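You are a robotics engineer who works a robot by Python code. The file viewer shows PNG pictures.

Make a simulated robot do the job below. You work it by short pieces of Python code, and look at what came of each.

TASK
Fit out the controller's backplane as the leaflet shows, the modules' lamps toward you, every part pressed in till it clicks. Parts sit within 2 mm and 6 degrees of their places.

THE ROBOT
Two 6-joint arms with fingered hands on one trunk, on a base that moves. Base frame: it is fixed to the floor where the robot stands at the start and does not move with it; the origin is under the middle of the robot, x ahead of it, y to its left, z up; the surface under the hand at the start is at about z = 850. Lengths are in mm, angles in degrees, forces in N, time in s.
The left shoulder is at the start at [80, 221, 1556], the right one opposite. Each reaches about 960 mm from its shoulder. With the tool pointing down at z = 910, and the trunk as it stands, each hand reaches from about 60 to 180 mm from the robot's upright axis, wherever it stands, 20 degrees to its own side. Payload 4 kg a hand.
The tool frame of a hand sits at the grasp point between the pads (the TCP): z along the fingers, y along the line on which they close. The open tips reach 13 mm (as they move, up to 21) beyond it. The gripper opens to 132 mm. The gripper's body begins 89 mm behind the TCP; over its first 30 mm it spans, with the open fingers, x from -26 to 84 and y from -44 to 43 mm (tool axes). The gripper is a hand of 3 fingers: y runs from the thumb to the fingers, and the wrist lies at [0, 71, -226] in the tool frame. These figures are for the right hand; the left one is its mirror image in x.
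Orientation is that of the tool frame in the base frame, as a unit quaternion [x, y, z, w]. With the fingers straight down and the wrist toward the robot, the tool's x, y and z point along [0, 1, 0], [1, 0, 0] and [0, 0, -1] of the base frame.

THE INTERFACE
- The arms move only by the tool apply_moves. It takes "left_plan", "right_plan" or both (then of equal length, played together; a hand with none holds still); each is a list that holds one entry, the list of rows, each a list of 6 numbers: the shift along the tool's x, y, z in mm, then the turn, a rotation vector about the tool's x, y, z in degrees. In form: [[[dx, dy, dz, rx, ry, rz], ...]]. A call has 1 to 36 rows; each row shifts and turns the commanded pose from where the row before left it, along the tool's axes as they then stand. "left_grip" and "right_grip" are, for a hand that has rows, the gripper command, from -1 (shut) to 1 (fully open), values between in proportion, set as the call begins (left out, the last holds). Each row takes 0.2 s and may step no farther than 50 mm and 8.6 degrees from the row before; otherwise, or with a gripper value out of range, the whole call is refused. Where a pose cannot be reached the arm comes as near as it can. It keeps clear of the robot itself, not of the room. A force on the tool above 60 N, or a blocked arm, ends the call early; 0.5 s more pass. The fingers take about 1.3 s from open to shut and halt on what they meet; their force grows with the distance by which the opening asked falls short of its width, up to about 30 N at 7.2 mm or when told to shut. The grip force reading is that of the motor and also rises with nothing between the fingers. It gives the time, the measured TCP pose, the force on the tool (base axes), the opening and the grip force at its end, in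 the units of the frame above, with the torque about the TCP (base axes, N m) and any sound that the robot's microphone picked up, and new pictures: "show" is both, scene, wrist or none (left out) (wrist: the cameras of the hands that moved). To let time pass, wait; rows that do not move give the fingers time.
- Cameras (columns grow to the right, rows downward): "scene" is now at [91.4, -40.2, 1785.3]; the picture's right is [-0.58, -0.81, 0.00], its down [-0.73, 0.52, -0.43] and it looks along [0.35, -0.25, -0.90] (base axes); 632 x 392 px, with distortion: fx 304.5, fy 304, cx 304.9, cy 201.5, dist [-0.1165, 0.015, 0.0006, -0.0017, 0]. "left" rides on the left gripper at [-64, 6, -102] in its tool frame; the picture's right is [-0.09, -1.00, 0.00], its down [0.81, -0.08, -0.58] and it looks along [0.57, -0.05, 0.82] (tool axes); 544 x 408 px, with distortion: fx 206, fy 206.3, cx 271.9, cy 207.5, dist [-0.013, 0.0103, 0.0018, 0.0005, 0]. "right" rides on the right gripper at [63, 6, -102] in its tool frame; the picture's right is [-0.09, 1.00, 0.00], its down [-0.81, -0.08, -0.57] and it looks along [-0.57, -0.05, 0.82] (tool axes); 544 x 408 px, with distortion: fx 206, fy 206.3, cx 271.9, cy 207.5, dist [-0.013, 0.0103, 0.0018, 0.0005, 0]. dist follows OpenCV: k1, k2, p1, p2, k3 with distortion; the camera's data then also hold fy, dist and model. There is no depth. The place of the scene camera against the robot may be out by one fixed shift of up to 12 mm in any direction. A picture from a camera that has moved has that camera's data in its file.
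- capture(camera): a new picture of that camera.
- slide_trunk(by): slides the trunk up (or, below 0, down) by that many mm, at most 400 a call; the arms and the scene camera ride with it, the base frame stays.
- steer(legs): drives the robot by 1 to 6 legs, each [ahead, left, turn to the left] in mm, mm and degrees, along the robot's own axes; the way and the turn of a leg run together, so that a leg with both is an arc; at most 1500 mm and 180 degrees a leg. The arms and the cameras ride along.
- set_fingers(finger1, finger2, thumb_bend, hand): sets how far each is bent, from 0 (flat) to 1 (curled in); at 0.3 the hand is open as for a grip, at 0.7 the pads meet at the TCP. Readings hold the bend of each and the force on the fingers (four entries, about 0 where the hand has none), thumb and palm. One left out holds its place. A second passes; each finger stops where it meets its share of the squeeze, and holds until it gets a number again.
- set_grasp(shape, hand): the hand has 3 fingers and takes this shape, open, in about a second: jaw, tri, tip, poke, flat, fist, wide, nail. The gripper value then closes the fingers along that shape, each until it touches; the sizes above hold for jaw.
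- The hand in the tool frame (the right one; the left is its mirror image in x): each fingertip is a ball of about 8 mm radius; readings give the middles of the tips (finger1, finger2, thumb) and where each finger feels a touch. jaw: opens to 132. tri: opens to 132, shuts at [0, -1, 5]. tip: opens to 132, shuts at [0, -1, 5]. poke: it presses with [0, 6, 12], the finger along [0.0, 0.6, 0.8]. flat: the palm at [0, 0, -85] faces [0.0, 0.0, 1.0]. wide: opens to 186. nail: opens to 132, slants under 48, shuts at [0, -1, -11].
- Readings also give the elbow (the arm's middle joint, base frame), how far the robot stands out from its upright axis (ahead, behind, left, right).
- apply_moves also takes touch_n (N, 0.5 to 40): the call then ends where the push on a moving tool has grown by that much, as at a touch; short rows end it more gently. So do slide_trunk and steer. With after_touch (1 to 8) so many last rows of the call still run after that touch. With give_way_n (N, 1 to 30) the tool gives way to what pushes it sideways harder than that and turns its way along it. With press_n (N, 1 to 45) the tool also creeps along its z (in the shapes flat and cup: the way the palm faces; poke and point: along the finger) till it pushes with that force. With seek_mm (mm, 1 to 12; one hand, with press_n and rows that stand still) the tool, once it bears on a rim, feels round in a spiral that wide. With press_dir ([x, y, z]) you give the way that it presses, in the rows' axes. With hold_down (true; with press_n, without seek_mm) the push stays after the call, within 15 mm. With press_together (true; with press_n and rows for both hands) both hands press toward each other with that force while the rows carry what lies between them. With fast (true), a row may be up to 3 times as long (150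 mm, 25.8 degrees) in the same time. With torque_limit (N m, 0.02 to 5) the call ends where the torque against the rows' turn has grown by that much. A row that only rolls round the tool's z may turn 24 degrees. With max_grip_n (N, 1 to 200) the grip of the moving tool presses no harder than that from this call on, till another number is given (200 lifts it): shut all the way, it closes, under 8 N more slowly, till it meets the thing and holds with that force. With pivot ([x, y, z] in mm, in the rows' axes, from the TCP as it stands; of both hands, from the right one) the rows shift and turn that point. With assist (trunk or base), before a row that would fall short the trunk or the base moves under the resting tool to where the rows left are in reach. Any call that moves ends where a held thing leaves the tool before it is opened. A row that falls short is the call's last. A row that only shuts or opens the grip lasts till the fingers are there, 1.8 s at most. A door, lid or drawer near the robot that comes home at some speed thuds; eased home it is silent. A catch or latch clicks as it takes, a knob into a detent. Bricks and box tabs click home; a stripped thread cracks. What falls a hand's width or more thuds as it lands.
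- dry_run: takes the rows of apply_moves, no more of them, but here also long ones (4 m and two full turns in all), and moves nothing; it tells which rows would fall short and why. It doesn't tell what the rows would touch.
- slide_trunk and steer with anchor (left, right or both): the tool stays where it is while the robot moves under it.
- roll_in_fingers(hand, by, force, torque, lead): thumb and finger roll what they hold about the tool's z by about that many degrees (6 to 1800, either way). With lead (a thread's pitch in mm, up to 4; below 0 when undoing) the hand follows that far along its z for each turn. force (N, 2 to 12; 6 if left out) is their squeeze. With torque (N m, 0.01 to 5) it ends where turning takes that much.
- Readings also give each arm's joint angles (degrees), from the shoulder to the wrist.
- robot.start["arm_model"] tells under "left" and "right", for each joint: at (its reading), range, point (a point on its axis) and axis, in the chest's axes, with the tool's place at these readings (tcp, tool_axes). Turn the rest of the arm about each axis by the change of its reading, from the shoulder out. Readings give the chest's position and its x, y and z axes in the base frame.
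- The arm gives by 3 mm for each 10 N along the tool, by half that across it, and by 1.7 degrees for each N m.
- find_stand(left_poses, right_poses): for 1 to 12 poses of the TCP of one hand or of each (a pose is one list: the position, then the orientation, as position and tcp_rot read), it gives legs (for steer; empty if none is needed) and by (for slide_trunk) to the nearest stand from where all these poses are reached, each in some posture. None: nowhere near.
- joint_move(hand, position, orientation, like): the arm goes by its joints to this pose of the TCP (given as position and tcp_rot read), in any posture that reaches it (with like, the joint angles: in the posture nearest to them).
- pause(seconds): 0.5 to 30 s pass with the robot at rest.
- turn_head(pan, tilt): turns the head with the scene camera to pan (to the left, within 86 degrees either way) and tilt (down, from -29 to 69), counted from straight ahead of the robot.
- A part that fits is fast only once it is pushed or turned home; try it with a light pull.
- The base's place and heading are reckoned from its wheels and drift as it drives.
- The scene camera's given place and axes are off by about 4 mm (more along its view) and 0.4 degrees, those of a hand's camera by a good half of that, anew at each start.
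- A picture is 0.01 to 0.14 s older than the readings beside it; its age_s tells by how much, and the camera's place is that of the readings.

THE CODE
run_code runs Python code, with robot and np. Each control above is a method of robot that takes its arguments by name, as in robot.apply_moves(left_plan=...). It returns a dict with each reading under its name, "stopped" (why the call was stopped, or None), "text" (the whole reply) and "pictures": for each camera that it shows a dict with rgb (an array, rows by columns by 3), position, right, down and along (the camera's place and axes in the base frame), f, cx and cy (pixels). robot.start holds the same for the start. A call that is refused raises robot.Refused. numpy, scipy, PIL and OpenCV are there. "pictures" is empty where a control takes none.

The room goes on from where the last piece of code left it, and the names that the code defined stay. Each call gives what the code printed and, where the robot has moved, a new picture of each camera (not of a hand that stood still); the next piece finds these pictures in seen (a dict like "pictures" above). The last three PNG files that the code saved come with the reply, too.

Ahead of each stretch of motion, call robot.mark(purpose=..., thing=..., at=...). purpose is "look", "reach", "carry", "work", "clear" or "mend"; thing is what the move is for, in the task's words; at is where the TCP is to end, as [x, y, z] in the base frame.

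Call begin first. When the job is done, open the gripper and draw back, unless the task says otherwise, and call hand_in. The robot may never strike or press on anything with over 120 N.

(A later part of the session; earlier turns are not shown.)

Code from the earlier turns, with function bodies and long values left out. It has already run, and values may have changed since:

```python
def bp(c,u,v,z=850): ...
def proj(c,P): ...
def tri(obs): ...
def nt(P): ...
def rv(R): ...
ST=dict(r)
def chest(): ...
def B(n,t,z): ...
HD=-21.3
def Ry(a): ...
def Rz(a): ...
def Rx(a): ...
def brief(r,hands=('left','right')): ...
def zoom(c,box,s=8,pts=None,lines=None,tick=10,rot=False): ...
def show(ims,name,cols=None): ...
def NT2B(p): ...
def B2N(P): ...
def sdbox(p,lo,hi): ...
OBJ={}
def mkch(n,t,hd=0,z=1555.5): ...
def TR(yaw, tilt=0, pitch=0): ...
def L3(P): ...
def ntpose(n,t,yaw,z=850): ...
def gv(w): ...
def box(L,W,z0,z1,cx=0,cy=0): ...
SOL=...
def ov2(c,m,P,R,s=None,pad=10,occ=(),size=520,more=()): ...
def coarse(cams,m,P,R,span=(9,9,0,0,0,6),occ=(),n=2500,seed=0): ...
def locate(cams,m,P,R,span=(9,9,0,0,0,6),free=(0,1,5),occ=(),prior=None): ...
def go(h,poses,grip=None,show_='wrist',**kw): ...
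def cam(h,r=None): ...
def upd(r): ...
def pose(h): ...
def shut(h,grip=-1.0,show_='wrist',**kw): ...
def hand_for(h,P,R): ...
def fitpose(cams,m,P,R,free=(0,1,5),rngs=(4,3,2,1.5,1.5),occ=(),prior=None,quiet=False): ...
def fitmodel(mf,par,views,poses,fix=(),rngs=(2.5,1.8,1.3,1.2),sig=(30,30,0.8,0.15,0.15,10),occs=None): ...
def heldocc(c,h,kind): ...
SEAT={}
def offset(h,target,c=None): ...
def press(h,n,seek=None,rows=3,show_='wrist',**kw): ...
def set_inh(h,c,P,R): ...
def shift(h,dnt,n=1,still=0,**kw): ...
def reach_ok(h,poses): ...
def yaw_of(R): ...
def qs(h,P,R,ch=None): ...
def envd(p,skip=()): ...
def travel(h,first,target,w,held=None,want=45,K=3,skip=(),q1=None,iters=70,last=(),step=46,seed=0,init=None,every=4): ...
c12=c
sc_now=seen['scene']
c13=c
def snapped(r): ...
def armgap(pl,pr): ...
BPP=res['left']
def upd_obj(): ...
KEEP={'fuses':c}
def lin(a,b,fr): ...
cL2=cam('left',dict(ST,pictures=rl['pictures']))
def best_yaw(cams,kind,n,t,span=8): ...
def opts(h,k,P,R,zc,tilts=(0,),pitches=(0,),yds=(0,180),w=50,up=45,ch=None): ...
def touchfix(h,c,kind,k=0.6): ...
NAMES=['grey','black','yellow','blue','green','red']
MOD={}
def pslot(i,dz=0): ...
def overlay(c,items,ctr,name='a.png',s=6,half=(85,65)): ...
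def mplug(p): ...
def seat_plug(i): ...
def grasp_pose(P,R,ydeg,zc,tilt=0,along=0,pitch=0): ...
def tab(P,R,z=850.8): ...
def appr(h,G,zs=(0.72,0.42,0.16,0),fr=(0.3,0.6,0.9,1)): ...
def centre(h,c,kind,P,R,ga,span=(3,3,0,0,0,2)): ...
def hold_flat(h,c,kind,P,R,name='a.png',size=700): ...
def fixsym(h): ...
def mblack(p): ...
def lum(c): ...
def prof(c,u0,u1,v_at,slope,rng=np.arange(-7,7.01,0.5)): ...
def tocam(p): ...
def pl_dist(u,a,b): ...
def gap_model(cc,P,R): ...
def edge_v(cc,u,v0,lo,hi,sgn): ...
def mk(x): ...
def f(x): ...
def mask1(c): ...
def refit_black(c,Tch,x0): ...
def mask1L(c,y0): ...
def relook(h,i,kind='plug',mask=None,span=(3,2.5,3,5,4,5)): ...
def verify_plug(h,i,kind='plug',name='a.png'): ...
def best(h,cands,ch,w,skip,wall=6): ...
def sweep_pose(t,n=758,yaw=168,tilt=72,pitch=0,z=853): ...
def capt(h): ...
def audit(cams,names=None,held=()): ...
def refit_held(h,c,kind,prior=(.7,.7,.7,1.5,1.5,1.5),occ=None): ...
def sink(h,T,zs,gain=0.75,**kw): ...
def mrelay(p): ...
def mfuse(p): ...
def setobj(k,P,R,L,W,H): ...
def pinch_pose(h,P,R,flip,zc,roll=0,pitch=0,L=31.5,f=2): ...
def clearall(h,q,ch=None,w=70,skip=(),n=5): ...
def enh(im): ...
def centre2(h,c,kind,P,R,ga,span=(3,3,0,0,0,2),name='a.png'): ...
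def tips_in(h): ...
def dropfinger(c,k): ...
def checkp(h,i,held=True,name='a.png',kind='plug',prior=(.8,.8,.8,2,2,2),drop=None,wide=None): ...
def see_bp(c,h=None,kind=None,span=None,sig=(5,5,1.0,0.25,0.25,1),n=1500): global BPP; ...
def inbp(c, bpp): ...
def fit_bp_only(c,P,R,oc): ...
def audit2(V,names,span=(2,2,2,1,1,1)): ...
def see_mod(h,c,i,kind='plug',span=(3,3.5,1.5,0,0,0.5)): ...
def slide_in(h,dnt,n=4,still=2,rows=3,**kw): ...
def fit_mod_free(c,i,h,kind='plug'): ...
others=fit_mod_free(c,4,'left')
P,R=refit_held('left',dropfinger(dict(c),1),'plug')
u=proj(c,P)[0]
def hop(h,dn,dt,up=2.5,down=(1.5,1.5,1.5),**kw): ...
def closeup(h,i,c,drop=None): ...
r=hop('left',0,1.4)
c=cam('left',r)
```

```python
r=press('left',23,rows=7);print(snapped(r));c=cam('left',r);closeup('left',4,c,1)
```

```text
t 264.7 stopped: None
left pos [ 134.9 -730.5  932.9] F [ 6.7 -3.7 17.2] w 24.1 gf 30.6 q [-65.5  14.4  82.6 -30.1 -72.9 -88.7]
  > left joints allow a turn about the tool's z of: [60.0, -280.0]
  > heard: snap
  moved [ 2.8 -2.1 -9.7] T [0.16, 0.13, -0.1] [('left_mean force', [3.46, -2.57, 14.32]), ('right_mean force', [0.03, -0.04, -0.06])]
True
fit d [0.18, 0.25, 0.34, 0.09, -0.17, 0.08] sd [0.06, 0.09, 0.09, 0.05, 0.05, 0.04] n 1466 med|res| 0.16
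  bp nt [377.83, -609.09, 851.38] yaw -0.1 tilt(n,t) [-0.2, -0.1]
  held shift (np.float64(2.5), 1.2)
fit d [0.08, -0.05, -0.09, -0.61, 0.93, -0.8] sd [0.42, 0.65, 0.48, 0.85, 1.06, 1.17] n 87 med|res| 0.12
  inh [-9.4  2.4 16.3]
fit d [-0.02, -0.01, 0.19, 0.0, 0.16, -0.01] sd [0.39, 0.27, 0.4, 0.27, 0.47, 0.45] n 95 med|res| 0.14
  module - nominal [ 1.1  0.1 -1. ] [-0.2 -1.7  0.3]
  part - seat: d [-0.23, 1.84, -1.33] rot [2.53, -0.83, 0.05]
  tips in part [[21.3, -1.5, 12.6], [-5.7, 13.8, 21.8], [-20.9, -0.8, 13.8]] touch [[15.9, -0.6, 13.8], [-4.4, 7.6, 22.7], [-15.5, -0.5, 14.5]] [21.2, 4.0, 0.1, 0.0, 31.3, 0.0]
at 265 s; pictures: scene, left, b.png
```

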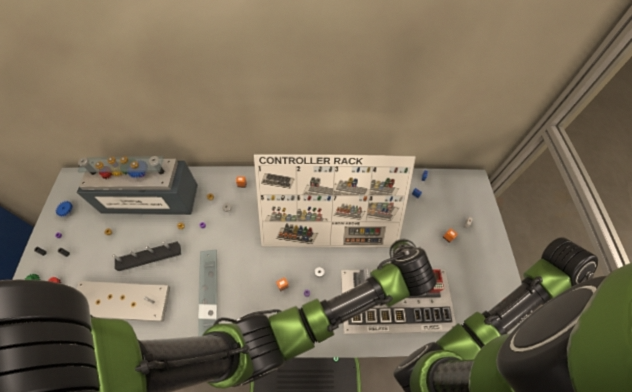

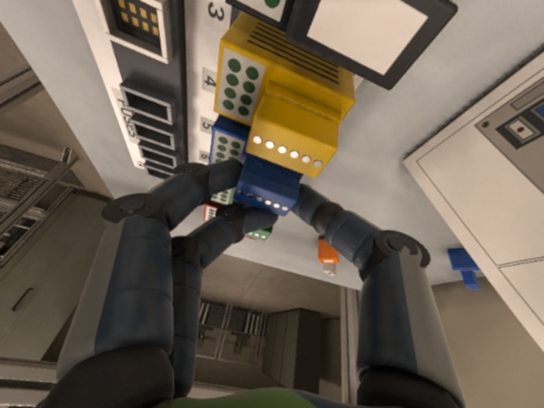

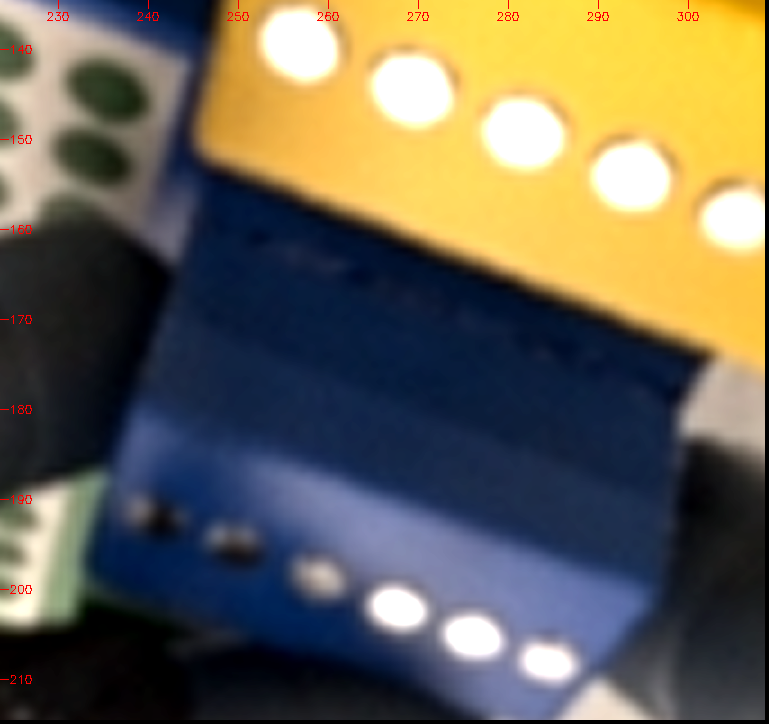

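```python
def unload(h,left=2.0):
    F=B2N(np.array(ST[h+'_force']));r=shift(h,[F[0]/5,F[1]/5,(F[2]-left)/2.2],2,0,show_='none');print('  F nt',B2N(np.array(r[h+'_force'])));return r
r2=unload('left')
robot.mark(purpose='clear',thing='blue plug',at=L3(pose('left')[0]+[0,0,45]))
r=shut('left',gv(46));MOFF={}
verify_plug('left',4);seat_plug(4);c=cam('left',r);KEEP['blueseat']=(c,BPP)
A=audit([c],['blue','pblue','pyellow','yellow'])
```

```text
t 265.4 stopped: None
left pos [ 136.9 -730.6  935.6] F [ 5.  -5.8  7.7] w 24.2 gf 29.8 q [-65.5  14.4  82.8 -30.1 -73.5 -89.3]
  > left joints allow a turn about the tool's z of: [60.0, -280.0]
  nt [ 392.9 -631.   935.6] err [-0.4  1.3 -5.1] rot err [0.53, -0.03, -0.16]
  F nt [ 6.8 -3.6  7.7]
t 267.6 stopped: None
left pos [ 135.4 -730.5  936.6] F [-0.5 -0.4 -0.4] w 46.4 gf 0.1 q [-65.4  14.5  82.9 -30.  -73.7 -89.5]
  > left joints allow a turn about the tool's z of: [60.0, -280.0]
  tips [[-12.2, 31.2, 4.7], [12.0, 31.1, 4.7], [-0.4, -31.9, 3.9]] ff [0.0, 0.0, 0.1, 0.1, 0.0, 0.0] T [0.02, 0.03, -0.03] nt [ 392.6 -631.2  936.4]
fit d [0.39, 0.48, 0.82, 0.13, -0.29, 0.09] sd [0.06, 0.1, 0.09, 0.05, 0.05, 0.05] n 1742 med|res| 0.15
  bp nt [378.45, -608.51, 852.02] yaw -0.0 tilt(n,t) [-0.3, -0.1]
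plug against its seat:
fit d [0.1, -0.03, -0.66, 0.06, 0.6, -0.09] sd [0.27, 0.37, 0.31, 0.96, 0.75, 0.89] n 90 med|res| 0.06
yellow [-0.8 -0.8 -0.7] [-0.6  0.7 -0. ]
blue [-0.1  0.2 -0.7] [-0.5  0.  -0.1]
pyellow [-0.9 -0.4  0.2] [-0.1 -0.5  0.7]
pblue [-0.5  1.4  0.5] [-2.5 -1.4 -1. ]
at 268 s; pictures: scene, left, a.png
```

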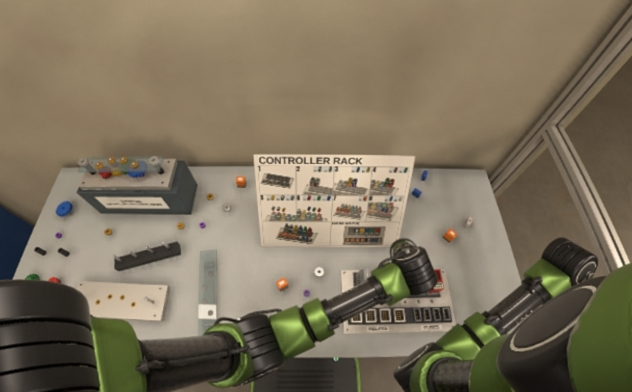

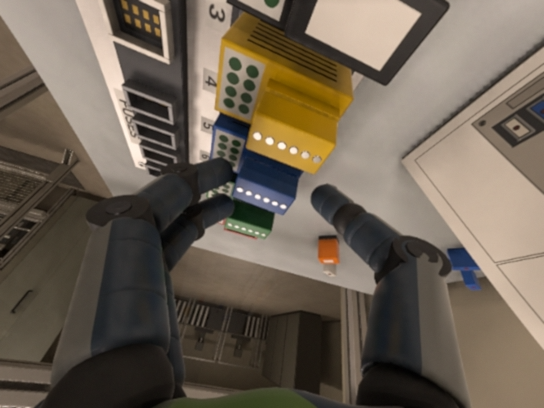

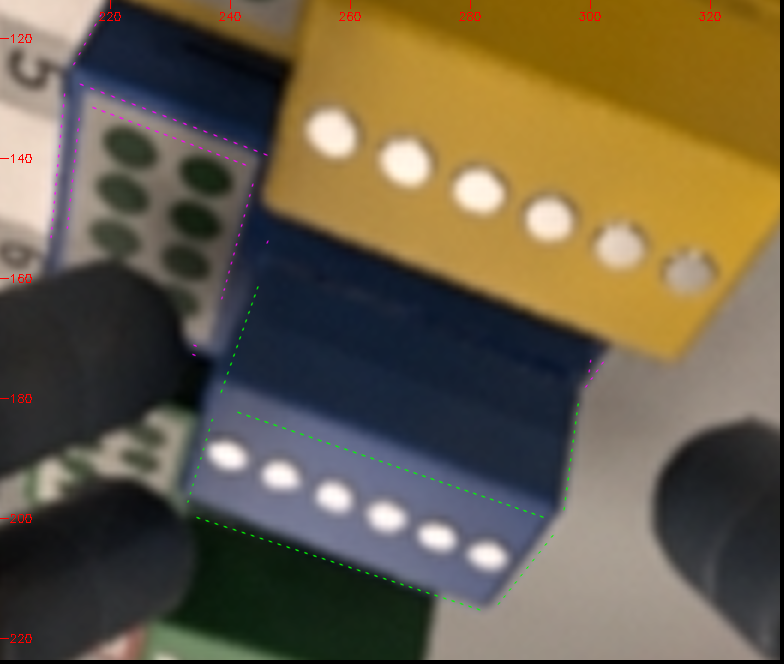

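```python
cE=KEEP['leftE']
cS=dict(robot.capture(camera='scene')['pictures']['scene'])
show([zoom(cE,(255,125,345,205),7),zoom(cL2,(410,135,500,215),7)],'a.png')
show([zoom(cS,(60,145,215,225),8)],'b.png')
show([zoom(cS,(180,240,240,345),8)],'c.png')
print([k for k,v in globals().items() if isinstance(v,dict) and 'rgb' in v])
```

```text
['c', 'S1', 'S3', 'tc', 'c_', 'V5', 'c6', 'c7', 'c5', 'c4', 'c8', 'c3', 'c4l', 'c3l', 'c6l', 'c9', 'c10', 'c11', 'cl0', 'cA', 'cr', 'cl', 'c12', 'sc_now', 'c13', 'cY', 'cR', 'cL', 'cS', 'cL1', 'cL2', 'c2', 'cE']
at 268 s; pictures: a.png, b.png, c.png
```

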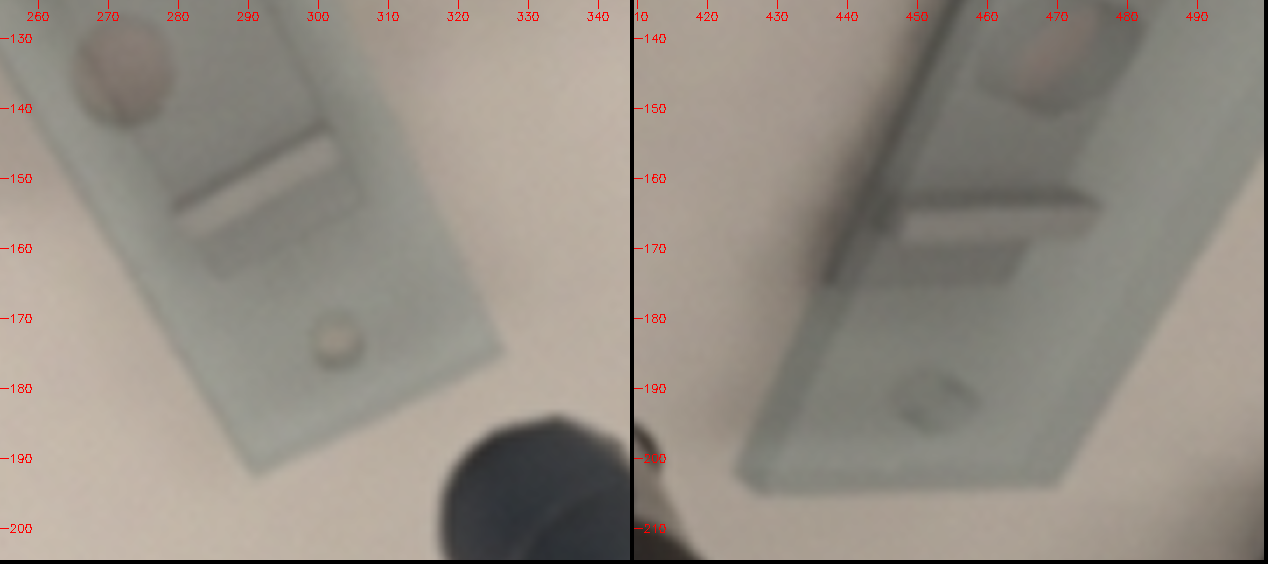

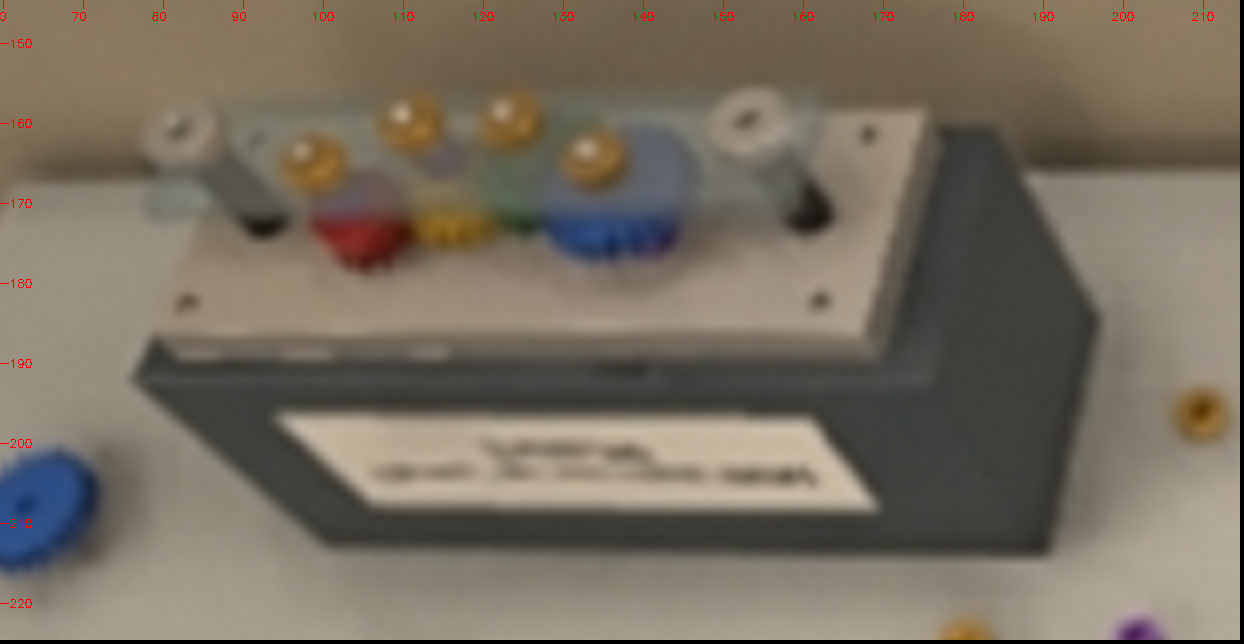

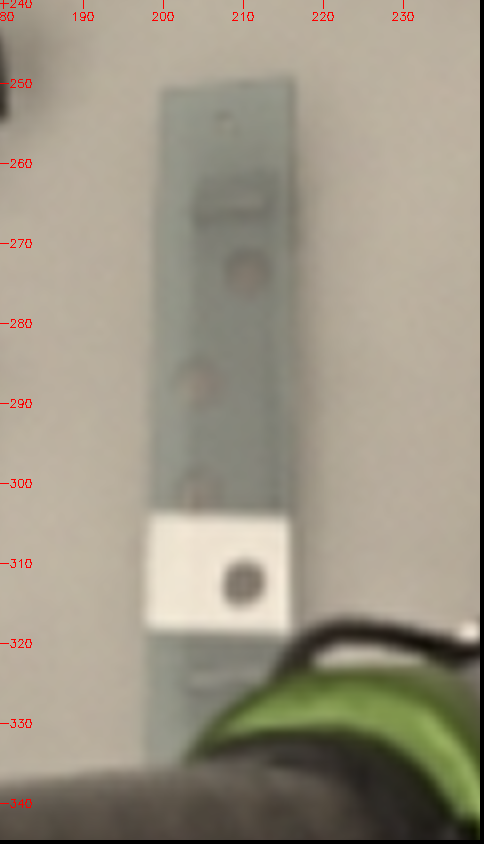

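```python
for a,b in (((291,192.5),(428,205)),((327,175),(470,204)),((303,173),(452.5,192))):
    P,e=tri([(cE,*a),(cL2,*b)]);print(nt(P),np.round(e,1))
for z in (866,870,874): print(z,nt(bp(cE,291,192.5,z)),nt(bp(cE,327,175,z)),nt(bp(cL2,428,205,z)),nt(bp(cL2,470,204,z)))
for k in ('S1','S3','V5','c3','c4','c5','c6','c7','c8','c9','c10','c11','c12','c13','c3l','c4l','c6l','cl0','cA','sc_now','cY'):
    v=globals()[k];u=proj(v,B(746,193,865))[0];print(k,np.asarray(v['rgb']).shape[:2],nt(np.array(v['position'])),B2N(np.array(v['along'])),u)
```

```text
[480.6 -74.4 871.1] [0.8 0.8]
[474.  -25.5 871.1] [0.6 0.6]
[462.2 -52.  867.3] [0.7 0.7]
866 [484.8 -75.1 866. ] [477.7 -25.  866. ] [482.4 -69.9 866. ] [476.  -19.7 866. ]
870 [482.4 -74.6 870. ] [475.4 -25.4 870. ] [480.  -73.8 870. ] [473.8 -24.6 870. ]
874 [480. -74. 874.] [473.2 -25.7 874. ] [477.7 -77.7 874. ] [471.5 -29.4 874. ]
S1 (392, 632) [  90.8  -51.8 1804.3] [ 0.4 -0.5 -0.8] [ 94.9 332.6]
S3 (392, 632) [  76.  -517.4 1790.6] [ 0.5 -0.  -0.9] [122.1 171.7]
V5 (408, 544) [ 704.7 -732.9 1263.3] [ 0.1  0.1 -1. ] [-19.5 -48.9]
c3 (408, 544) [ 250.4 -779.6 1163.9] [ 0.5  0.2 -0.8] [495.2 351. ]
c4 (408, 544) [ 370.4 -835.1 1165.1] [ 0.4  0.4 -0.8] [418.3 365. ]
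c5 (408, 544) [ 702.7 -731.1 1263.9] [ 0.1  0.1 -1. ] [-17.6 -48.4]
c6 (408, 544) [ 702.5 -731.6 1110.1] [ 0.1  0.1 -1. ] [-286.8 -296.4]
c7 (408, 544) [ 736.1 -553.2 1049.2] [-0.1  0.1 -1. ] [-286.9 -832.2]
c8 (408, 544) [ 745.3 -533.7 1010.6] [-0.1  0.1 -1. ] [ -703.5 -1540.1]
c9 (408, 544) [ 437.  -629.3 1107.6] [ 0.   0.1 -1. ] [-446.9 -137.1]
c10 (408, 544) [ 367.5 -514.5 1071.3] [ 0.   0.1 -1. ] [-601.2 -172.9]
c11 (408, 544) [ 657.6 -935.4 1030.4] [ 0.8 -0.1 -0.6] [1292134.8 -219928.9]
c12 (408, 544) [ 744.6  -79.1 1046.7] [-0.2  0.6 -0.8] [216.6 263.2]
c13 (408, 544) [759.6 -70.7 991. ] [-0.2  0.6 -0.8] [216.3 298.6]
c3l (408, 544) [ 228.8 -174.5 1160.5] [ 0.6 -0.1 -0.8] [457.3 288.3]
c4l (408, 544) [ 146.9 -272.3 1161.5] [ 0.6  0.1 -0.8] [388.7 330.9]
c6l (408, 544) [ 148.5 -269.8 1007. ] [ 0.6  0.1 -0.8] [418.2 400. ]
cl0 (408, 544) [ 509.4  367.1 1041.5] [-0.3  0.5 -0.8] [2.7e+08 6.3e+08]
cA (408, 544) [ 389.8 -890.1 1013.3] [ 0.8  0.  -0.6] [1206.9  252.5]
sc_now (392, 632) [ 145.6  200.8 1735.4] [ 0.5  0.  -0.9] [308.6 176.7]
cY (408, 544) [ 546.4 -148.8  994.3] [ 0.   0.6 -0.8] [152.9 350.2]
at 268 s; pictures: none, as the robot has not moved
```

```python
ims=[]
for v in (c12,c13):
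    ls=[]
    for P0,P1 in (((721.5,42,850),(721.5,42,990)),((721.5,42,990),(721.5,370,990)),((721.5,42,850),(721.5,370,850)),((810,42,850),(810,600,850)),((711,55,1012),(711,355,1012))):
        a,b=B(*P0),B(*P1)
        for s in np.arange(0,1,0.08): u=proj(v,[a+(b-a)*s,a+(b-a)*(s+0.03)]);ls.append((u[0],u[1],(255,0,255)))
    ims.append(zoom(v,(120,130,420,408),3,lines=ls,tick=20))
show(ims,'a.png')
show([zoom(sc_now,(230,140,390,240),8)],'b.png')
```

```text
at 268 s; pictures: a.png, b.png
```

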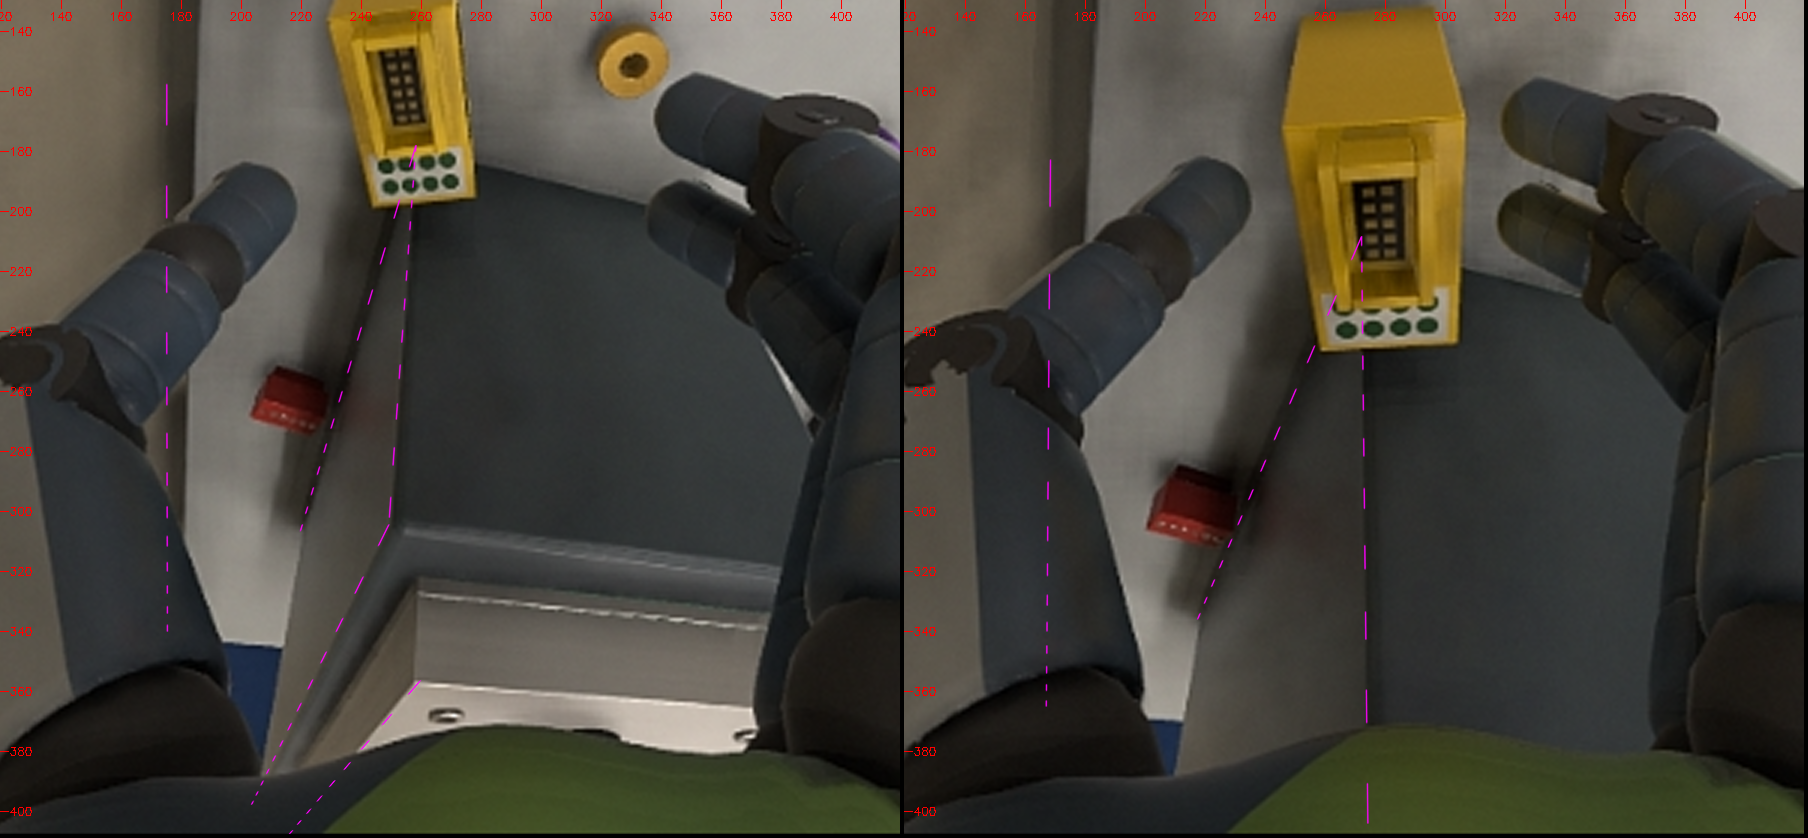

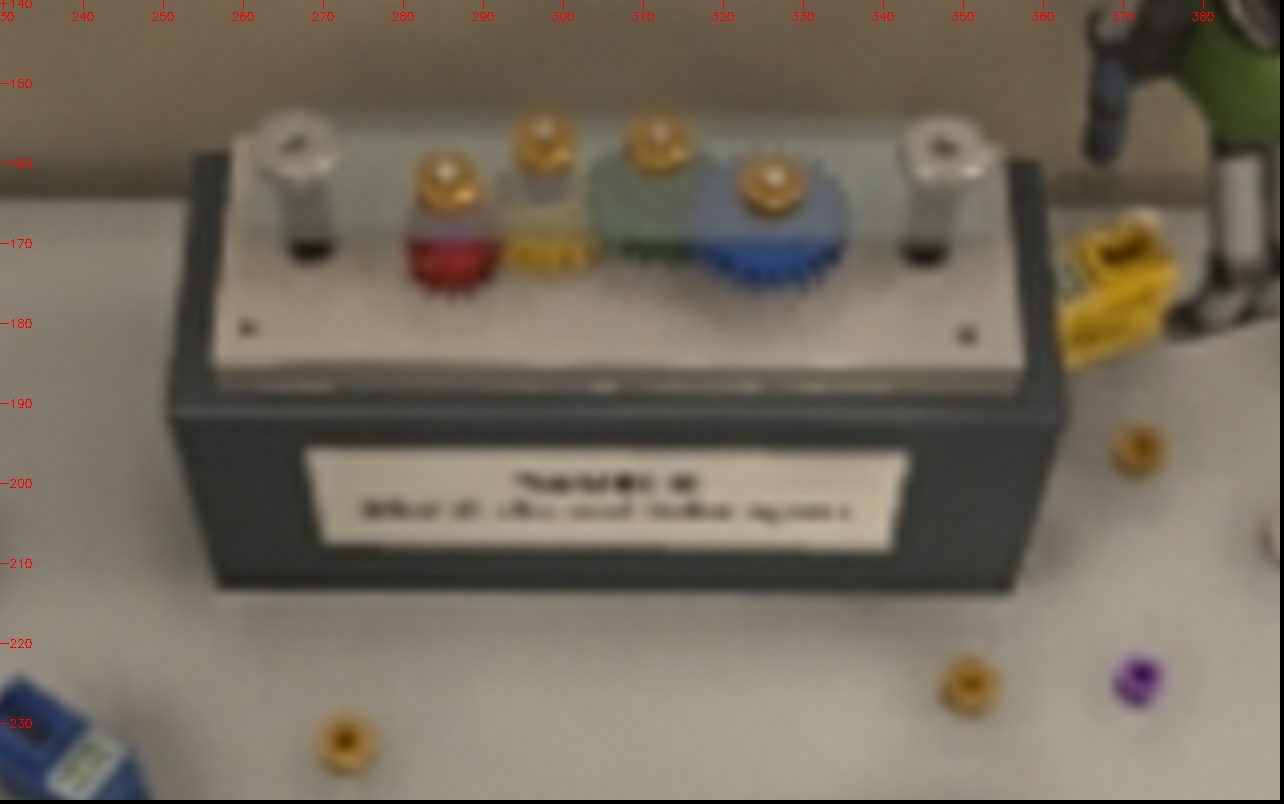

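```python
for nm,a,b in (('knobL',(266,158),(82.5,161.5)),('knobR',(347.5,158.5),(153.5,160)),('nut2',(297.5,157),(110.5,159.5)),('nut3',(312,157.3),(123.5,159.3)),('nut4',(326.3,162),(133.5,164)),('coverRR',(355,154.5),(162.5,156)),('topFR',(362.8,191),(176,192)),('botFR',(356,213.5),(190.5,213.5)),('plateFR',(357.5,185.3),(168,186)),('topRR',(360,159.7),(184,160.5))):
    P,e=tri([(sc_now,*a),(cS,*b)]);print(nm,nt(P),np.round(e,1))
print('rear foot',nt(bp(cS,197,184,850)),'table edge',nt(bp(cS,200,166,850)),nt(bp(sc_now,240,164.5,850)))
print('c12 table edge',nt(bp(c12,184.5,150,850)),nt(bp(c12,182,290,850)),'c13',nt(bp(c13,182.5,160,850)))
show([zoom(cE,(360,200,544,400),5)],'a.png')
```

```text
knobL [ 684.3  315.4 1055.1] [1.7 1.6]
knobR [ 681.7   85.  1058.3] [1.6 1.6]
nut2 [ 691.   226.3 1052.2] [1.8 1.7]
nut3 [ 691.4  185.  1051. ] [1.8 1.8]
nut4 [ 671.1  145.  1054.9] [1.6 1.6]
coverRR [ 697.2   62.2 1056.9] [1.5 1.5]
topFR [622.9  34.  978.8] [1.3 1.3]
botFR [620.9  34.4 842.3] [1.6 1.6]
plateFR [630.   52.2 999.7] [1.6 1.6]
topRR [738.3  32.5 980.8] [1.4 1.4]
rear foot [740.4  31.1 850. ] table edge [819.2  34.5 850. ] [808.7 441.9 850. ]
c12 table edge [801.   30.7 850. ] [797.8 317.9 850. ] c13 [800.1  17.6 850. ]
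at 268 s; pictures: a.png
```

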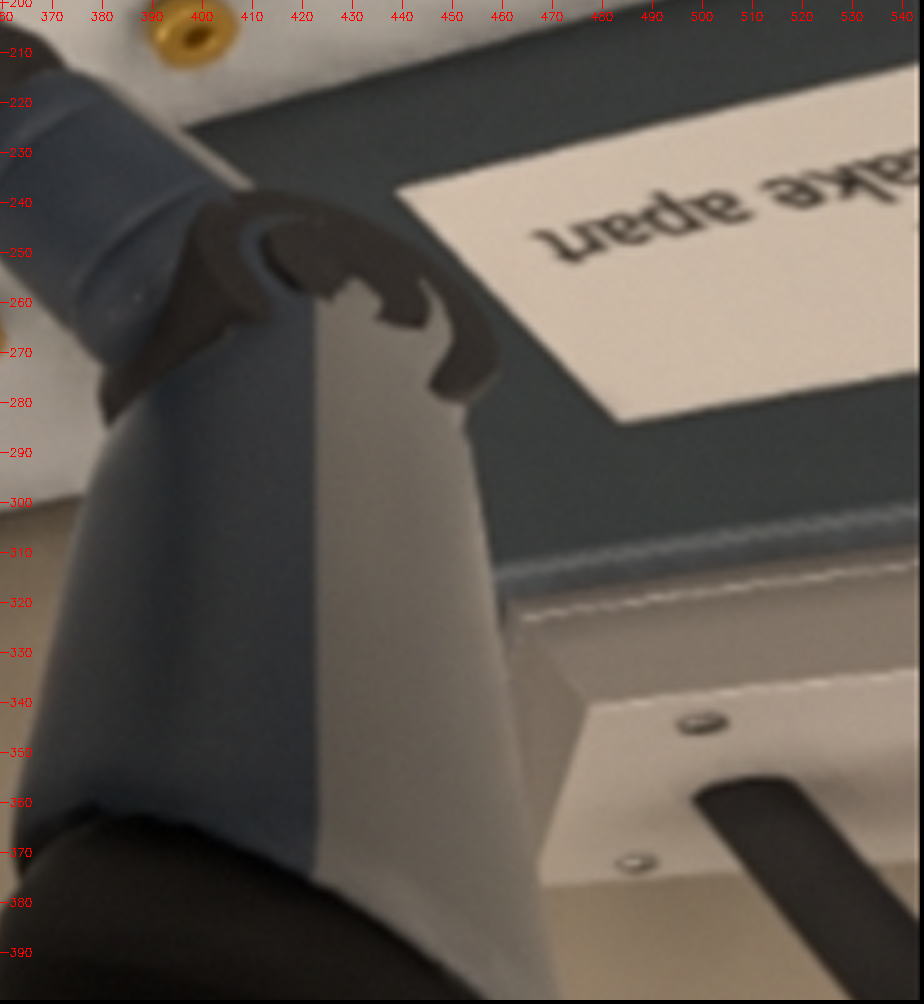

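```python
print(nt(bp(cE,397,224.5,850)),nt(bp(cE,490,200,850)),'table edge',nt(bp(cE,362,302.5,850)),'plate top',nt(bp(cE,477.5,340.5,1012)),nt(bp(cE,467,377,1012)))
BOXN=729.  # rear face, left-hand frame
def sdcyl(p,n,t,r_,z0,z1):
    a=np.hypot(p[:,0]-n,p[:,1]-t)-r_;b=np.abs(p[:,2]-(z0+z1)/2)-(z1-z0)/2
    return np.minimum(np.maximum(a,b),0)+np.hypot(np.maximum(a,0),np.maximum(b,0))
_envd_old=globals().get('_envd_old',envd)
def envd(p,skip=()):
    D=_envd_old(p,skip);b=BOXN
    D['sample']=np.minimum.reduce([sdbox(p,[b-119,36,850],[b,368,991]),sdbox(p,[b-109,50,990],[b-10,352,1013]),sdbox(p,[b-90,64,1010],[b-34,335,1066]),sdcyl(p,b-57,88,17,1010,1072),sdcyl(p,b-57,318,17,1010,1072)])
    D['wall']=b+88-p[:,0]
    return D
PG=16
def plate_pts(g=PG): return np.array([[x,y,3.8,3.0] for x in np.linspace(-g+3,257-g,14) for y in (-22.6,21.4)])
def sweep_pose(t,nb=762,lam=16,nu=2,dl=10,zb=854,g=PG):
    Rt=Rz(HD)@Ry(-nu)@Rz(-HD)@TR(180-dl,90-lam);return B(nb,t,zb)-Rt@np.array([260-g,-0.6,3.8]),Rt
def plate_clear(P,R,skip=()):
    S=plate_pts();W=B2N(S[:,:3]@R.T+P);D=envd(W,skip);k=min((k for k in D if k!='table'),key=lambda k:D[k].min());return '%s %.0f'%(k,D[k].min()-3)
for z in (1500,1460):
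  ch=mkch(55,-345,0,z=z)
  for lam,nu,dl in ((16,2,10),(12,2,10),(20,2,10),(16,2,20),(16,0,15),(10,0,20)):
    out=[]
    for t,zb in ((235,890),(225,854),(-25,854)):
        P,R=sweep_pose(t,765,lam,nu,dl,zb);q=qs('left',P,R,ch)
        out.append((nt(P).round().tolist(),q[0].round().tolist(),clearall('left',q[0],ch,w=45,n=2),plate_clear(P,R)) if q else None)
    print(z,lam,nu,dl);[print('     ',o) for o in out]
```

```text
[612.1  58.1 850. ] [613.3 184.1 850. ] table edge [816.5 -25.1 850. ] plate top [ 615.2   52.3 1012. ] [ 718.2   54.  1012. ]
1500 16 2 10
      ([767.0, 298.0, 1126.0], [23.0, 30.0, 64.0, -45.0, -22.0, 148.0], ['finger-wall -4', 'hand-wall 22'], 'sample 11')
      ([767.0, 288.0, 1090.0], [22.0, 30.0, 59.0, -60.0, -19.0, 163.0], ['finger-wall -4', 'finger-sample 15'], 'sample 11')
      None
1500 12 2 10
      ([764.0, 281.0, 1130.0], [21.0, 28.0, 66.0, -57.0, -21.0, 157.0], ['finger-wall -1', 'hand-wall 25'], 'sample 11')
      None
      None
1500 20 2 10
      ([770.0, 314.0, 1121.0], [25.0, 32.0, 63.0, -35.0, -22.0, 140.0], ['finger-wall -7', 'hand-wall 19'], 'sample 11')
      ([770.0, 304.0, 1085.0], [24.0, 32.0, 57.0, -47.0, -19.0, 153.0], ['finger-wall -7', 'finger-sample 16'], 'sample 11')
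      ([770.0, 54.0, 1085.0], [-2.0, 22.0, 72.0, -65.0, -43.0, 172.0], ['finger-wall -7', 'wrist-board 13'], 'sample 18')
1500 16 2 20
      ([778.0, 295.0, 1126.0], [26.0, 28.0, 68.0, -9.0, -17.0, 111.0], ['finger-wall -7', 'hand-wall 30'], 'sample 13')
      ([778.0, 285.0, 1090.0], [25.0, 27.0, 63.0, -19.0, -11.0, 120.0], ['finger-wall -7', 'finger-sample 17'], 'sample 13')
      ([778.0, 35.0, 1090.0], [-2.0, 18.0, 77.0, -63.0, -34.0, 166.0], ['finger-wall -7', 'wrist-board 8'], 'wall 13')
1500 16 0 15
      ([781.0, 297.0, 1126.0], [24.0, 30.0, 64.0, -30.0, -20.0, 131.0], ['finger-wall -13', 'hand-wall 17'], 'wall 9')
      ([781.0, 287.0, 1090.0], [23.0, 30.0, 59.0, -43.0, -15.0, 145.0], ['finger-wall -13', 'hand-wall 17'], 'wall 9')
      ([781.0, 37.0, 1090.0], [-3.0, 22.0, 72.0, -66.0, -40.0, 169.0], ['finger-wall -13', 'wrist-board -1'], 'wall 9')
1500 10 0 20
      ([778.0, 272.0, 1131.0], [23.0, 25.0, 69.0, -27.0, -14.0, 123.0], ['finger-wall -7', 'hand-wall 30'], 'sample 13')
      ([778.0, 262.0, 1095.0], [22.0, 25.0, 64.0, -47.0, -10.0, 144.0], ['finger-wall -7', 'wrist-sample 9'], 'sample 13')
      ([778.0, 12.0, 1095.0], [-5.0, 18.0, 74.0, -73.0, -36.0, 172.0], ['wrist-board -17', 'finger-wall -7'], 'wall 13')
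1460 16 2 10
      ([767.0, 298.0, 1126.0], [23.0, 30.0, 71.0, -36.0, -27.0, 137.0], ['finger-wall -4', 'hand-wall 22'], 'sample 11')
      ([767.0, 288.0, 1090.0], [22.0, 29.0, 66.0, -45.0, -23.0, 147.0], ['finger-wall -4', 'finger-sample 15'], 'sample 11')
      ([767.0, 38.0, 1090.0], [-4.0, 22.0, 78.0, -65.0, -47.0, 168.0], ['wrist-board -10', 'finger-wall -4'], 'sample 22')
1460 12 2 10
      ([764.0, 281.0, 1130.0], [21.0, 28.0, 72.0, -45.0, -25.0, 144.0], ['finger-wall -1', 'hand-wall 25'], 'sample 11')
      ([764.0, 271.0, 1094.0], [20.0, 27.0, 67.0, -56.0, -22.0, 156.0], ['finger-wall -1', 'wrist-sample 8'], 'sample 11')
      ([764.0, 21.0, 1094.0], [-6.0, 22.0, 76.0, -72.0, -48.0, 171.0], ['wrist-board -30', 'finger-wall -1'], 'wall 27')
1460 20 2 10
      ([770.0, 314.0, 1121.0], [25.0, 32.0, 69.0, -28.0, -28.0, 132.0], ['finger-wall -7', 'hand-wall 19'], 'sample 11')
      ([770.0, 304.0, 1085.0], [24.0, 31.0, 65.0, -35.0, -24.0, 140.0], ['finger-wall -7', 'finger-sample 16'], 'sample 11')
      ([770.0, 54.0, 1085.0], [-2.0, 23.0, 78.0, -59.0, -47.0, 164.0], ['finger-wall -7', 'wrist-board 12'], 'sample 18')
1460 16 2 20
      ([778.0, 295.0, 1126.0], [26.0, 28.0, 74.0, -7.0, -23.0, 108.0], ['finger-wall -7', 'hand-wall 30'], 'sample 13')
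      ([778.0, 285.0, 1090.0], [25.0, 27.0, 70.0, -12.0, -18.0, 113.0], ['finger-wall -7', 'finger-sample 17'], 'sample 13')
      ([778.0, 35.0, 1090.0], [-2.0, 18.0, 83.0, -56.0, -38.0, 157.0], ['finger-wall -7', 'wrist-board 6'], 'wall 13')
1460 16 0 15
      ([781.0, 297.0, 1126.0], [24.0, 31.0, 71.0, -23.0, -25.0, 123.0], ['finger-wall -13', 'hand-wall 17'], 'wall 9')
      ([781.0, 287.0, 1090.0], [23.0, 30.0, 66.0, -30.0, -21.0, 131.0], ['finger-wall -13', 'hand-wall 17'], 'wall 9')
      ([781.0, 37.0, 1090.0], [-3.0, 22.0, 79.0, -59.0, -43.0, 160.0], ['finger-wall -13', 'wrist-board -2'], 'wall 9')
1460 10 0 20
      ([778.0, 272.0, 1131.0], [23.0, 26.0, 76.0, -19.0, -20.0, 115.0], ['finger-wall -7', 'hand-wall 30'], 'sample 13')
      ([778.0, 262.0, 1095.0], [22.0, 25.0, 71.0, -28.0, -15.0, 125.0], ['finger-wall -7', 'wrist-sample 15'], 'sample 13')
      ([778.0, 12.0, 1095.0], [-5.0, 18.0, 81.0, -65.0, -39.0, 161.0], ['wrist-board -21', 'finger-wall -7'], 'wall 13')
at 268 s; pictures: none, as the robot has not moved
```

```python
PLT=dict(L=260.,W=49.6,T=5.5)
SOL['plate']={'boxes':[box(260,49.6,0,5.5)],'rects':[]}
PP=ntpose(477.3-130*np.cos(np.radians(7.7)),-50-130*np.sin(np.radians(7.7)),7.7,865.5)
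def plate_grasp(P,R):
    Rt=TR(yaw_of(R)+90,0,-1.5);return P+R@[130-PG,0,2.75]-Rt@np.array([0,-0.6,4.1]),Rt
G=plate_grasp(*PP);ch2=(chest()[0]-[0,0,40],chest()[1])
for q in qs('left',*G,ch2): print(nt(G[0]),q,clearall('left',q,ch2,w=72))
OBJ['plate']=(*nt(PP[0])[:2],7.7,260,50,22)
pre=(G[0]+[0,0,75],G[1]);print(qs('left',*pre))
P,R=pose('left')
pl=travel('left',[(P+[0,0,45],R)],pre,60,want=45,K=3,every=2)
print(armgap(pl,[pose('right')]),reach_ok('left',pl))
```

```text
[461.4 -51.7 872.4] [  23.5   -4.4  103.1   38.7 -106.8   83.1] ['finger-table 8', 'finger-shafts 20', 'hand-shafts 64', 'finger-purple1 80', 'finger-gbase 83']
[array([  23.5,   -3.8,  108.4,   40. , -111.3,   87. ])]
path cost 239 clear [32, 39, 48, 57, 63, 67, 69, 71, 76, 71, 66, 61, 57, 55, 53, 53, 54, 54, 53, 52, 55, 69, 71, 73, 65, 61, 60, 43]
0 [ 392.6 -631.2  981.5] [-64.9  15.3  89.2 -28.7 -79.8 -93.4] e0.0 32 finger-pblue
2 [ 408.6 -604.5  995.3] [-60.   11.3  96.2 -23.4 -83.6 -83.5] e0.0 46 finger-pyellow
4 [ 423.3 -574.2 1010.3] [-55.    7.2 103.  -18.  -87.3 -73.2] e0.0 59 finger-pblack
6 [ 436.4 -539.5 1021.9] [-49.9   3.1 108.9 -12.6 -90.9 -62.4] e0.0 68 finger-pgrey
8 [ 446.9 -500.9 1024.8] [-44.7  -1.  113.4  -7.4 -94.1 -51.2] e0.0 72 finger-pgrey
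10 [ 454.3 -459.9 1016.7] [-39.7  -4.9 116.1  -2.6 -96.7 -39.8] e0.0 84 finger-pgrey
12 [ 459.2 -418.  1003. ] [-34.7  -8.6 117.7   2.  -98.4 -28.3] e0.0 88 finger-board
14 [ 462.4 -376.2  989.1] [-29.5 -11.9 118.8   6.4 -99.2 -16.9] e0.0 75 finger-board
16 [ 465.3 -335.5  979.5] [-24.2 -14.9 120.   10.7 -99.1  -5.5] e0.0 63 finger-board
18 [ 468.4 -296.2  975.5] [-18.8 -17.6 121.5  14.8 -98.2   5.7] e0.0 56 finger-board
20 [ 471.1 -258.5  974.1] [-13.3 -19.4 122.8  18.9 -97.   16.9] e0.0 53 finger-board
22 [ 472.8 -222.1  972.1] [ -7.6 -20.3 123.5  22.7 -96.4  28.1] e0.0 52 finger-board
24 [ 473.3 -187.1  967.2] [ -1.7 -19.9 123.2  26.5 -96.6  39.4] e0.0 57 finger-board
26 [ 472.9 -153.5  958.5] [  4.3 -17.8 121.3  30.  -98.4  50.9] e0.0 71 finger-board
28 [ 471.4 -120.4  949.4] [  10.5  -14.1  117.9   33.4 -101.8   62.7] e0.0 68 finger-plate
30 [468.  -86.8 944.6] [  16.9   -9.3  113.5   36.7 -106.3   74.7] e0.0 61 finger-plate
32 [461.4 -51.7 947.4] [  23.5   -3.8  108.4   40.  -111.3   87. ] e0.0 43 finger-shafts
worst (31.8, 'finger-pblue', 0) max e 0.0 min margin -1
rows 33
[67, 90, 110, 129, 144, 159, 174, 185, 189, 193, 198, 204, 211, 219, 227, 236, 247, 258, 271, 285, 300, 316, 326, 325, 320, 315, 309, 304, 301, 300, 302, 306, 313] True
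at 268 s; pictures: scene
```

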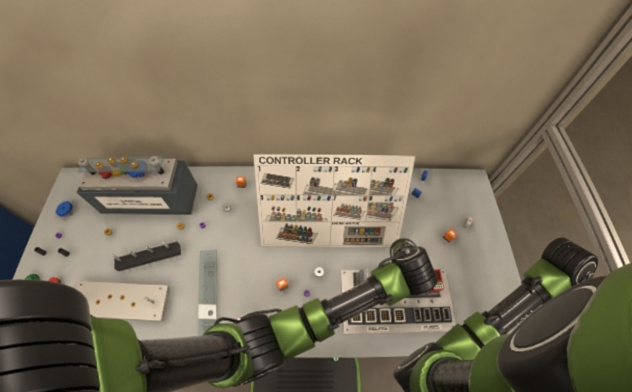

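```python
robot.mark(purpose='reach',thing='clear plate, to sweep out the red plug',at=L3(G[0]))
r=go('left',pl,grip=70)
cP1=cam('left',r);KEEP['plate1']=cP1
P,R=locate([cP1],'plate',*PP,span=(6,6,0,0,0,2));show([ov2(cP1,'plate',P,R,size=900)],'a.png');PP1=(P,R)
```

```text
t 274.8 stopped: None
left pos [ 407.  -211.9  941.3] F [-0.4  0.3 -0.4] w 68.5 gf 0.1 q [  24.4   -5.4  109.1   40.  -111.    85.5]
  > left joints allow a turn about the tool's z of: [0.0, -90.0]
  nt [456.5 -49.3 941.1] err [-4.9  2.3 -6.2] rot err [-0.21, -0.17, -0.04]
fit d [0.42, -0.14, -0.1] sd [0.18, 0.25, 0.18] n 193 med|res| 0.12
   nt [351.93, -68.69, 865.5] yaw 7.7 tilt(n,t) [0.0, 0.0]
at 275 s; pictures: scene, left, a.png
```

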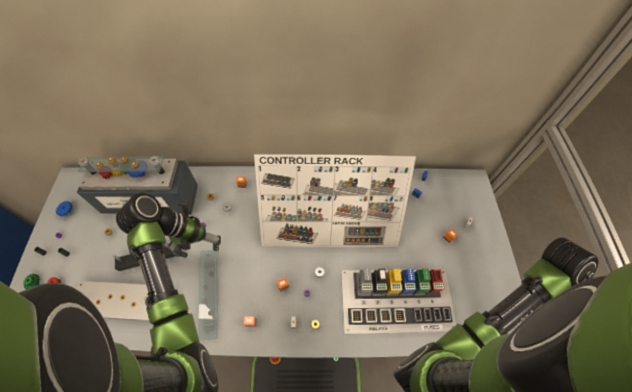

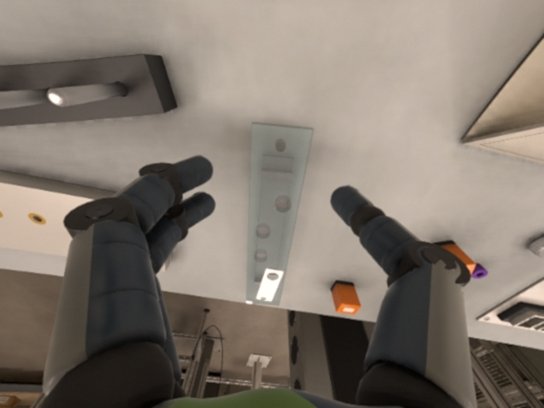

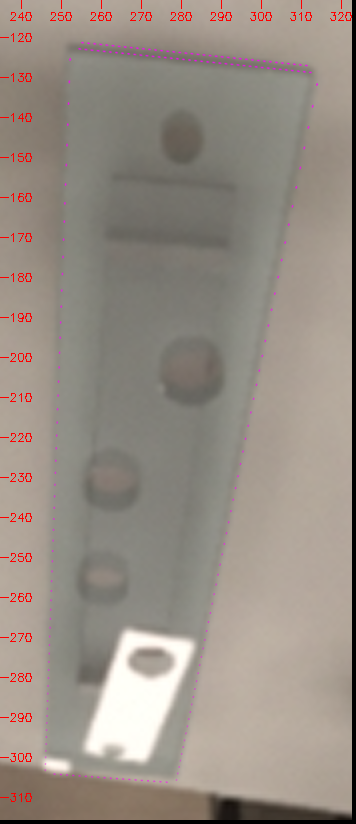

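```python
r=upd(robot.slide_trunk(by=-40));brief(r);print(chest()[0],nt(pose('left')[0]),nt(pose('right')[0]))
cP2=capt('left');KEEP['plate2']=cP2
def mplate(p): return {'boxes':[box(p['L'],p['W'],5.5-p['T'],5.5)],'rects':[]}
PP2=locate([cP2],'plate',*PP1,span=(6,6,0,0,0,1.5))
views=[cE,cL2,cP1,cP2];ps0=[locate([cE],'plate',*PP,span=(3,3,0,0,0,1)),locate([cL2],'plate',*PP,span=(3,3,0,0,0,1)),PP1,PP2]
p_,ps_=fitmodel(mplate,dict(L=260,W=49.6,T=5.5),views,ps0,sig=(5,5,1.0,.2,.2,2))
show([ov2(v,mplate(p_),*p,size=700) for v,p in zip(views[1:],ps_[1:])],'a.png')
show([zoom(cP2,(230,120,330,200),9)],'b.png')
```

```text
t 276.1 stopped: None
left pos [ 407.6 -211.   899.1] F [ 0.4  0.1 -0.3] w 68.5 gf 0.0 q [  24.4   -5.4  109.1   39.9 -111.    85.4]
right pos [ -72.1 -935.   960.1] F [ 0.  -0.2 -0.1] w 29.5 gf 0.1 q [  56.5   -5.6  119.2  -38.4  -98.1 -117.1]
[ -76.1 -344.6 1460.7] [456.4 -48.5 899.1] [ 272.5 -897.3  960.1]
fit d [-0.18, 0.01, 0.01] sd [0.14, 0.17, 0.14] n 211 med|res| 0.13
   nt [352.3, -68.27, 865.5] yaw 7.8 tilt(n,t) [0.0, 0.0]
fit d [-0.07, -0.1, -0.06] sd [0.48, 0.33, 0.27] n 107 med|res| 0.04
   nt [350.42, -68.75, 865.5] yaw 8.0 tilt(n,t) [0.0, 0.0]
fit d [0.38, 0.14, -0.12] sd [0.44, 0.23, 0.23] n 125 med|res| 0.10
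   nt [348.05, -67.57, 865.5] yaw 7.6 tilt(n,t) [0.0, 0.0]
{'L': '260.22±1.53', 'W': '50.28±0.27', 'T': '7.48±0.47'}
nt [350.19, -68.4, 865.61] yaw 7.9 tilt(n,t) [-0.0, 0.0]
nt [347.94, -65.59, 865.18] yaw 6.6 tilt(n,t) [0.0, 0.1]
nt [351.38, -68.38, 866.14] yaw 7.8 tilt(n,t) [-0.0, 0.0]
nt [352.07, -68.19, 865.21] yaw 7.8 tilt(n,t) [-0.0, -0.0]
at 276 s; pictures: scene, right, left, a.png, b.png
```

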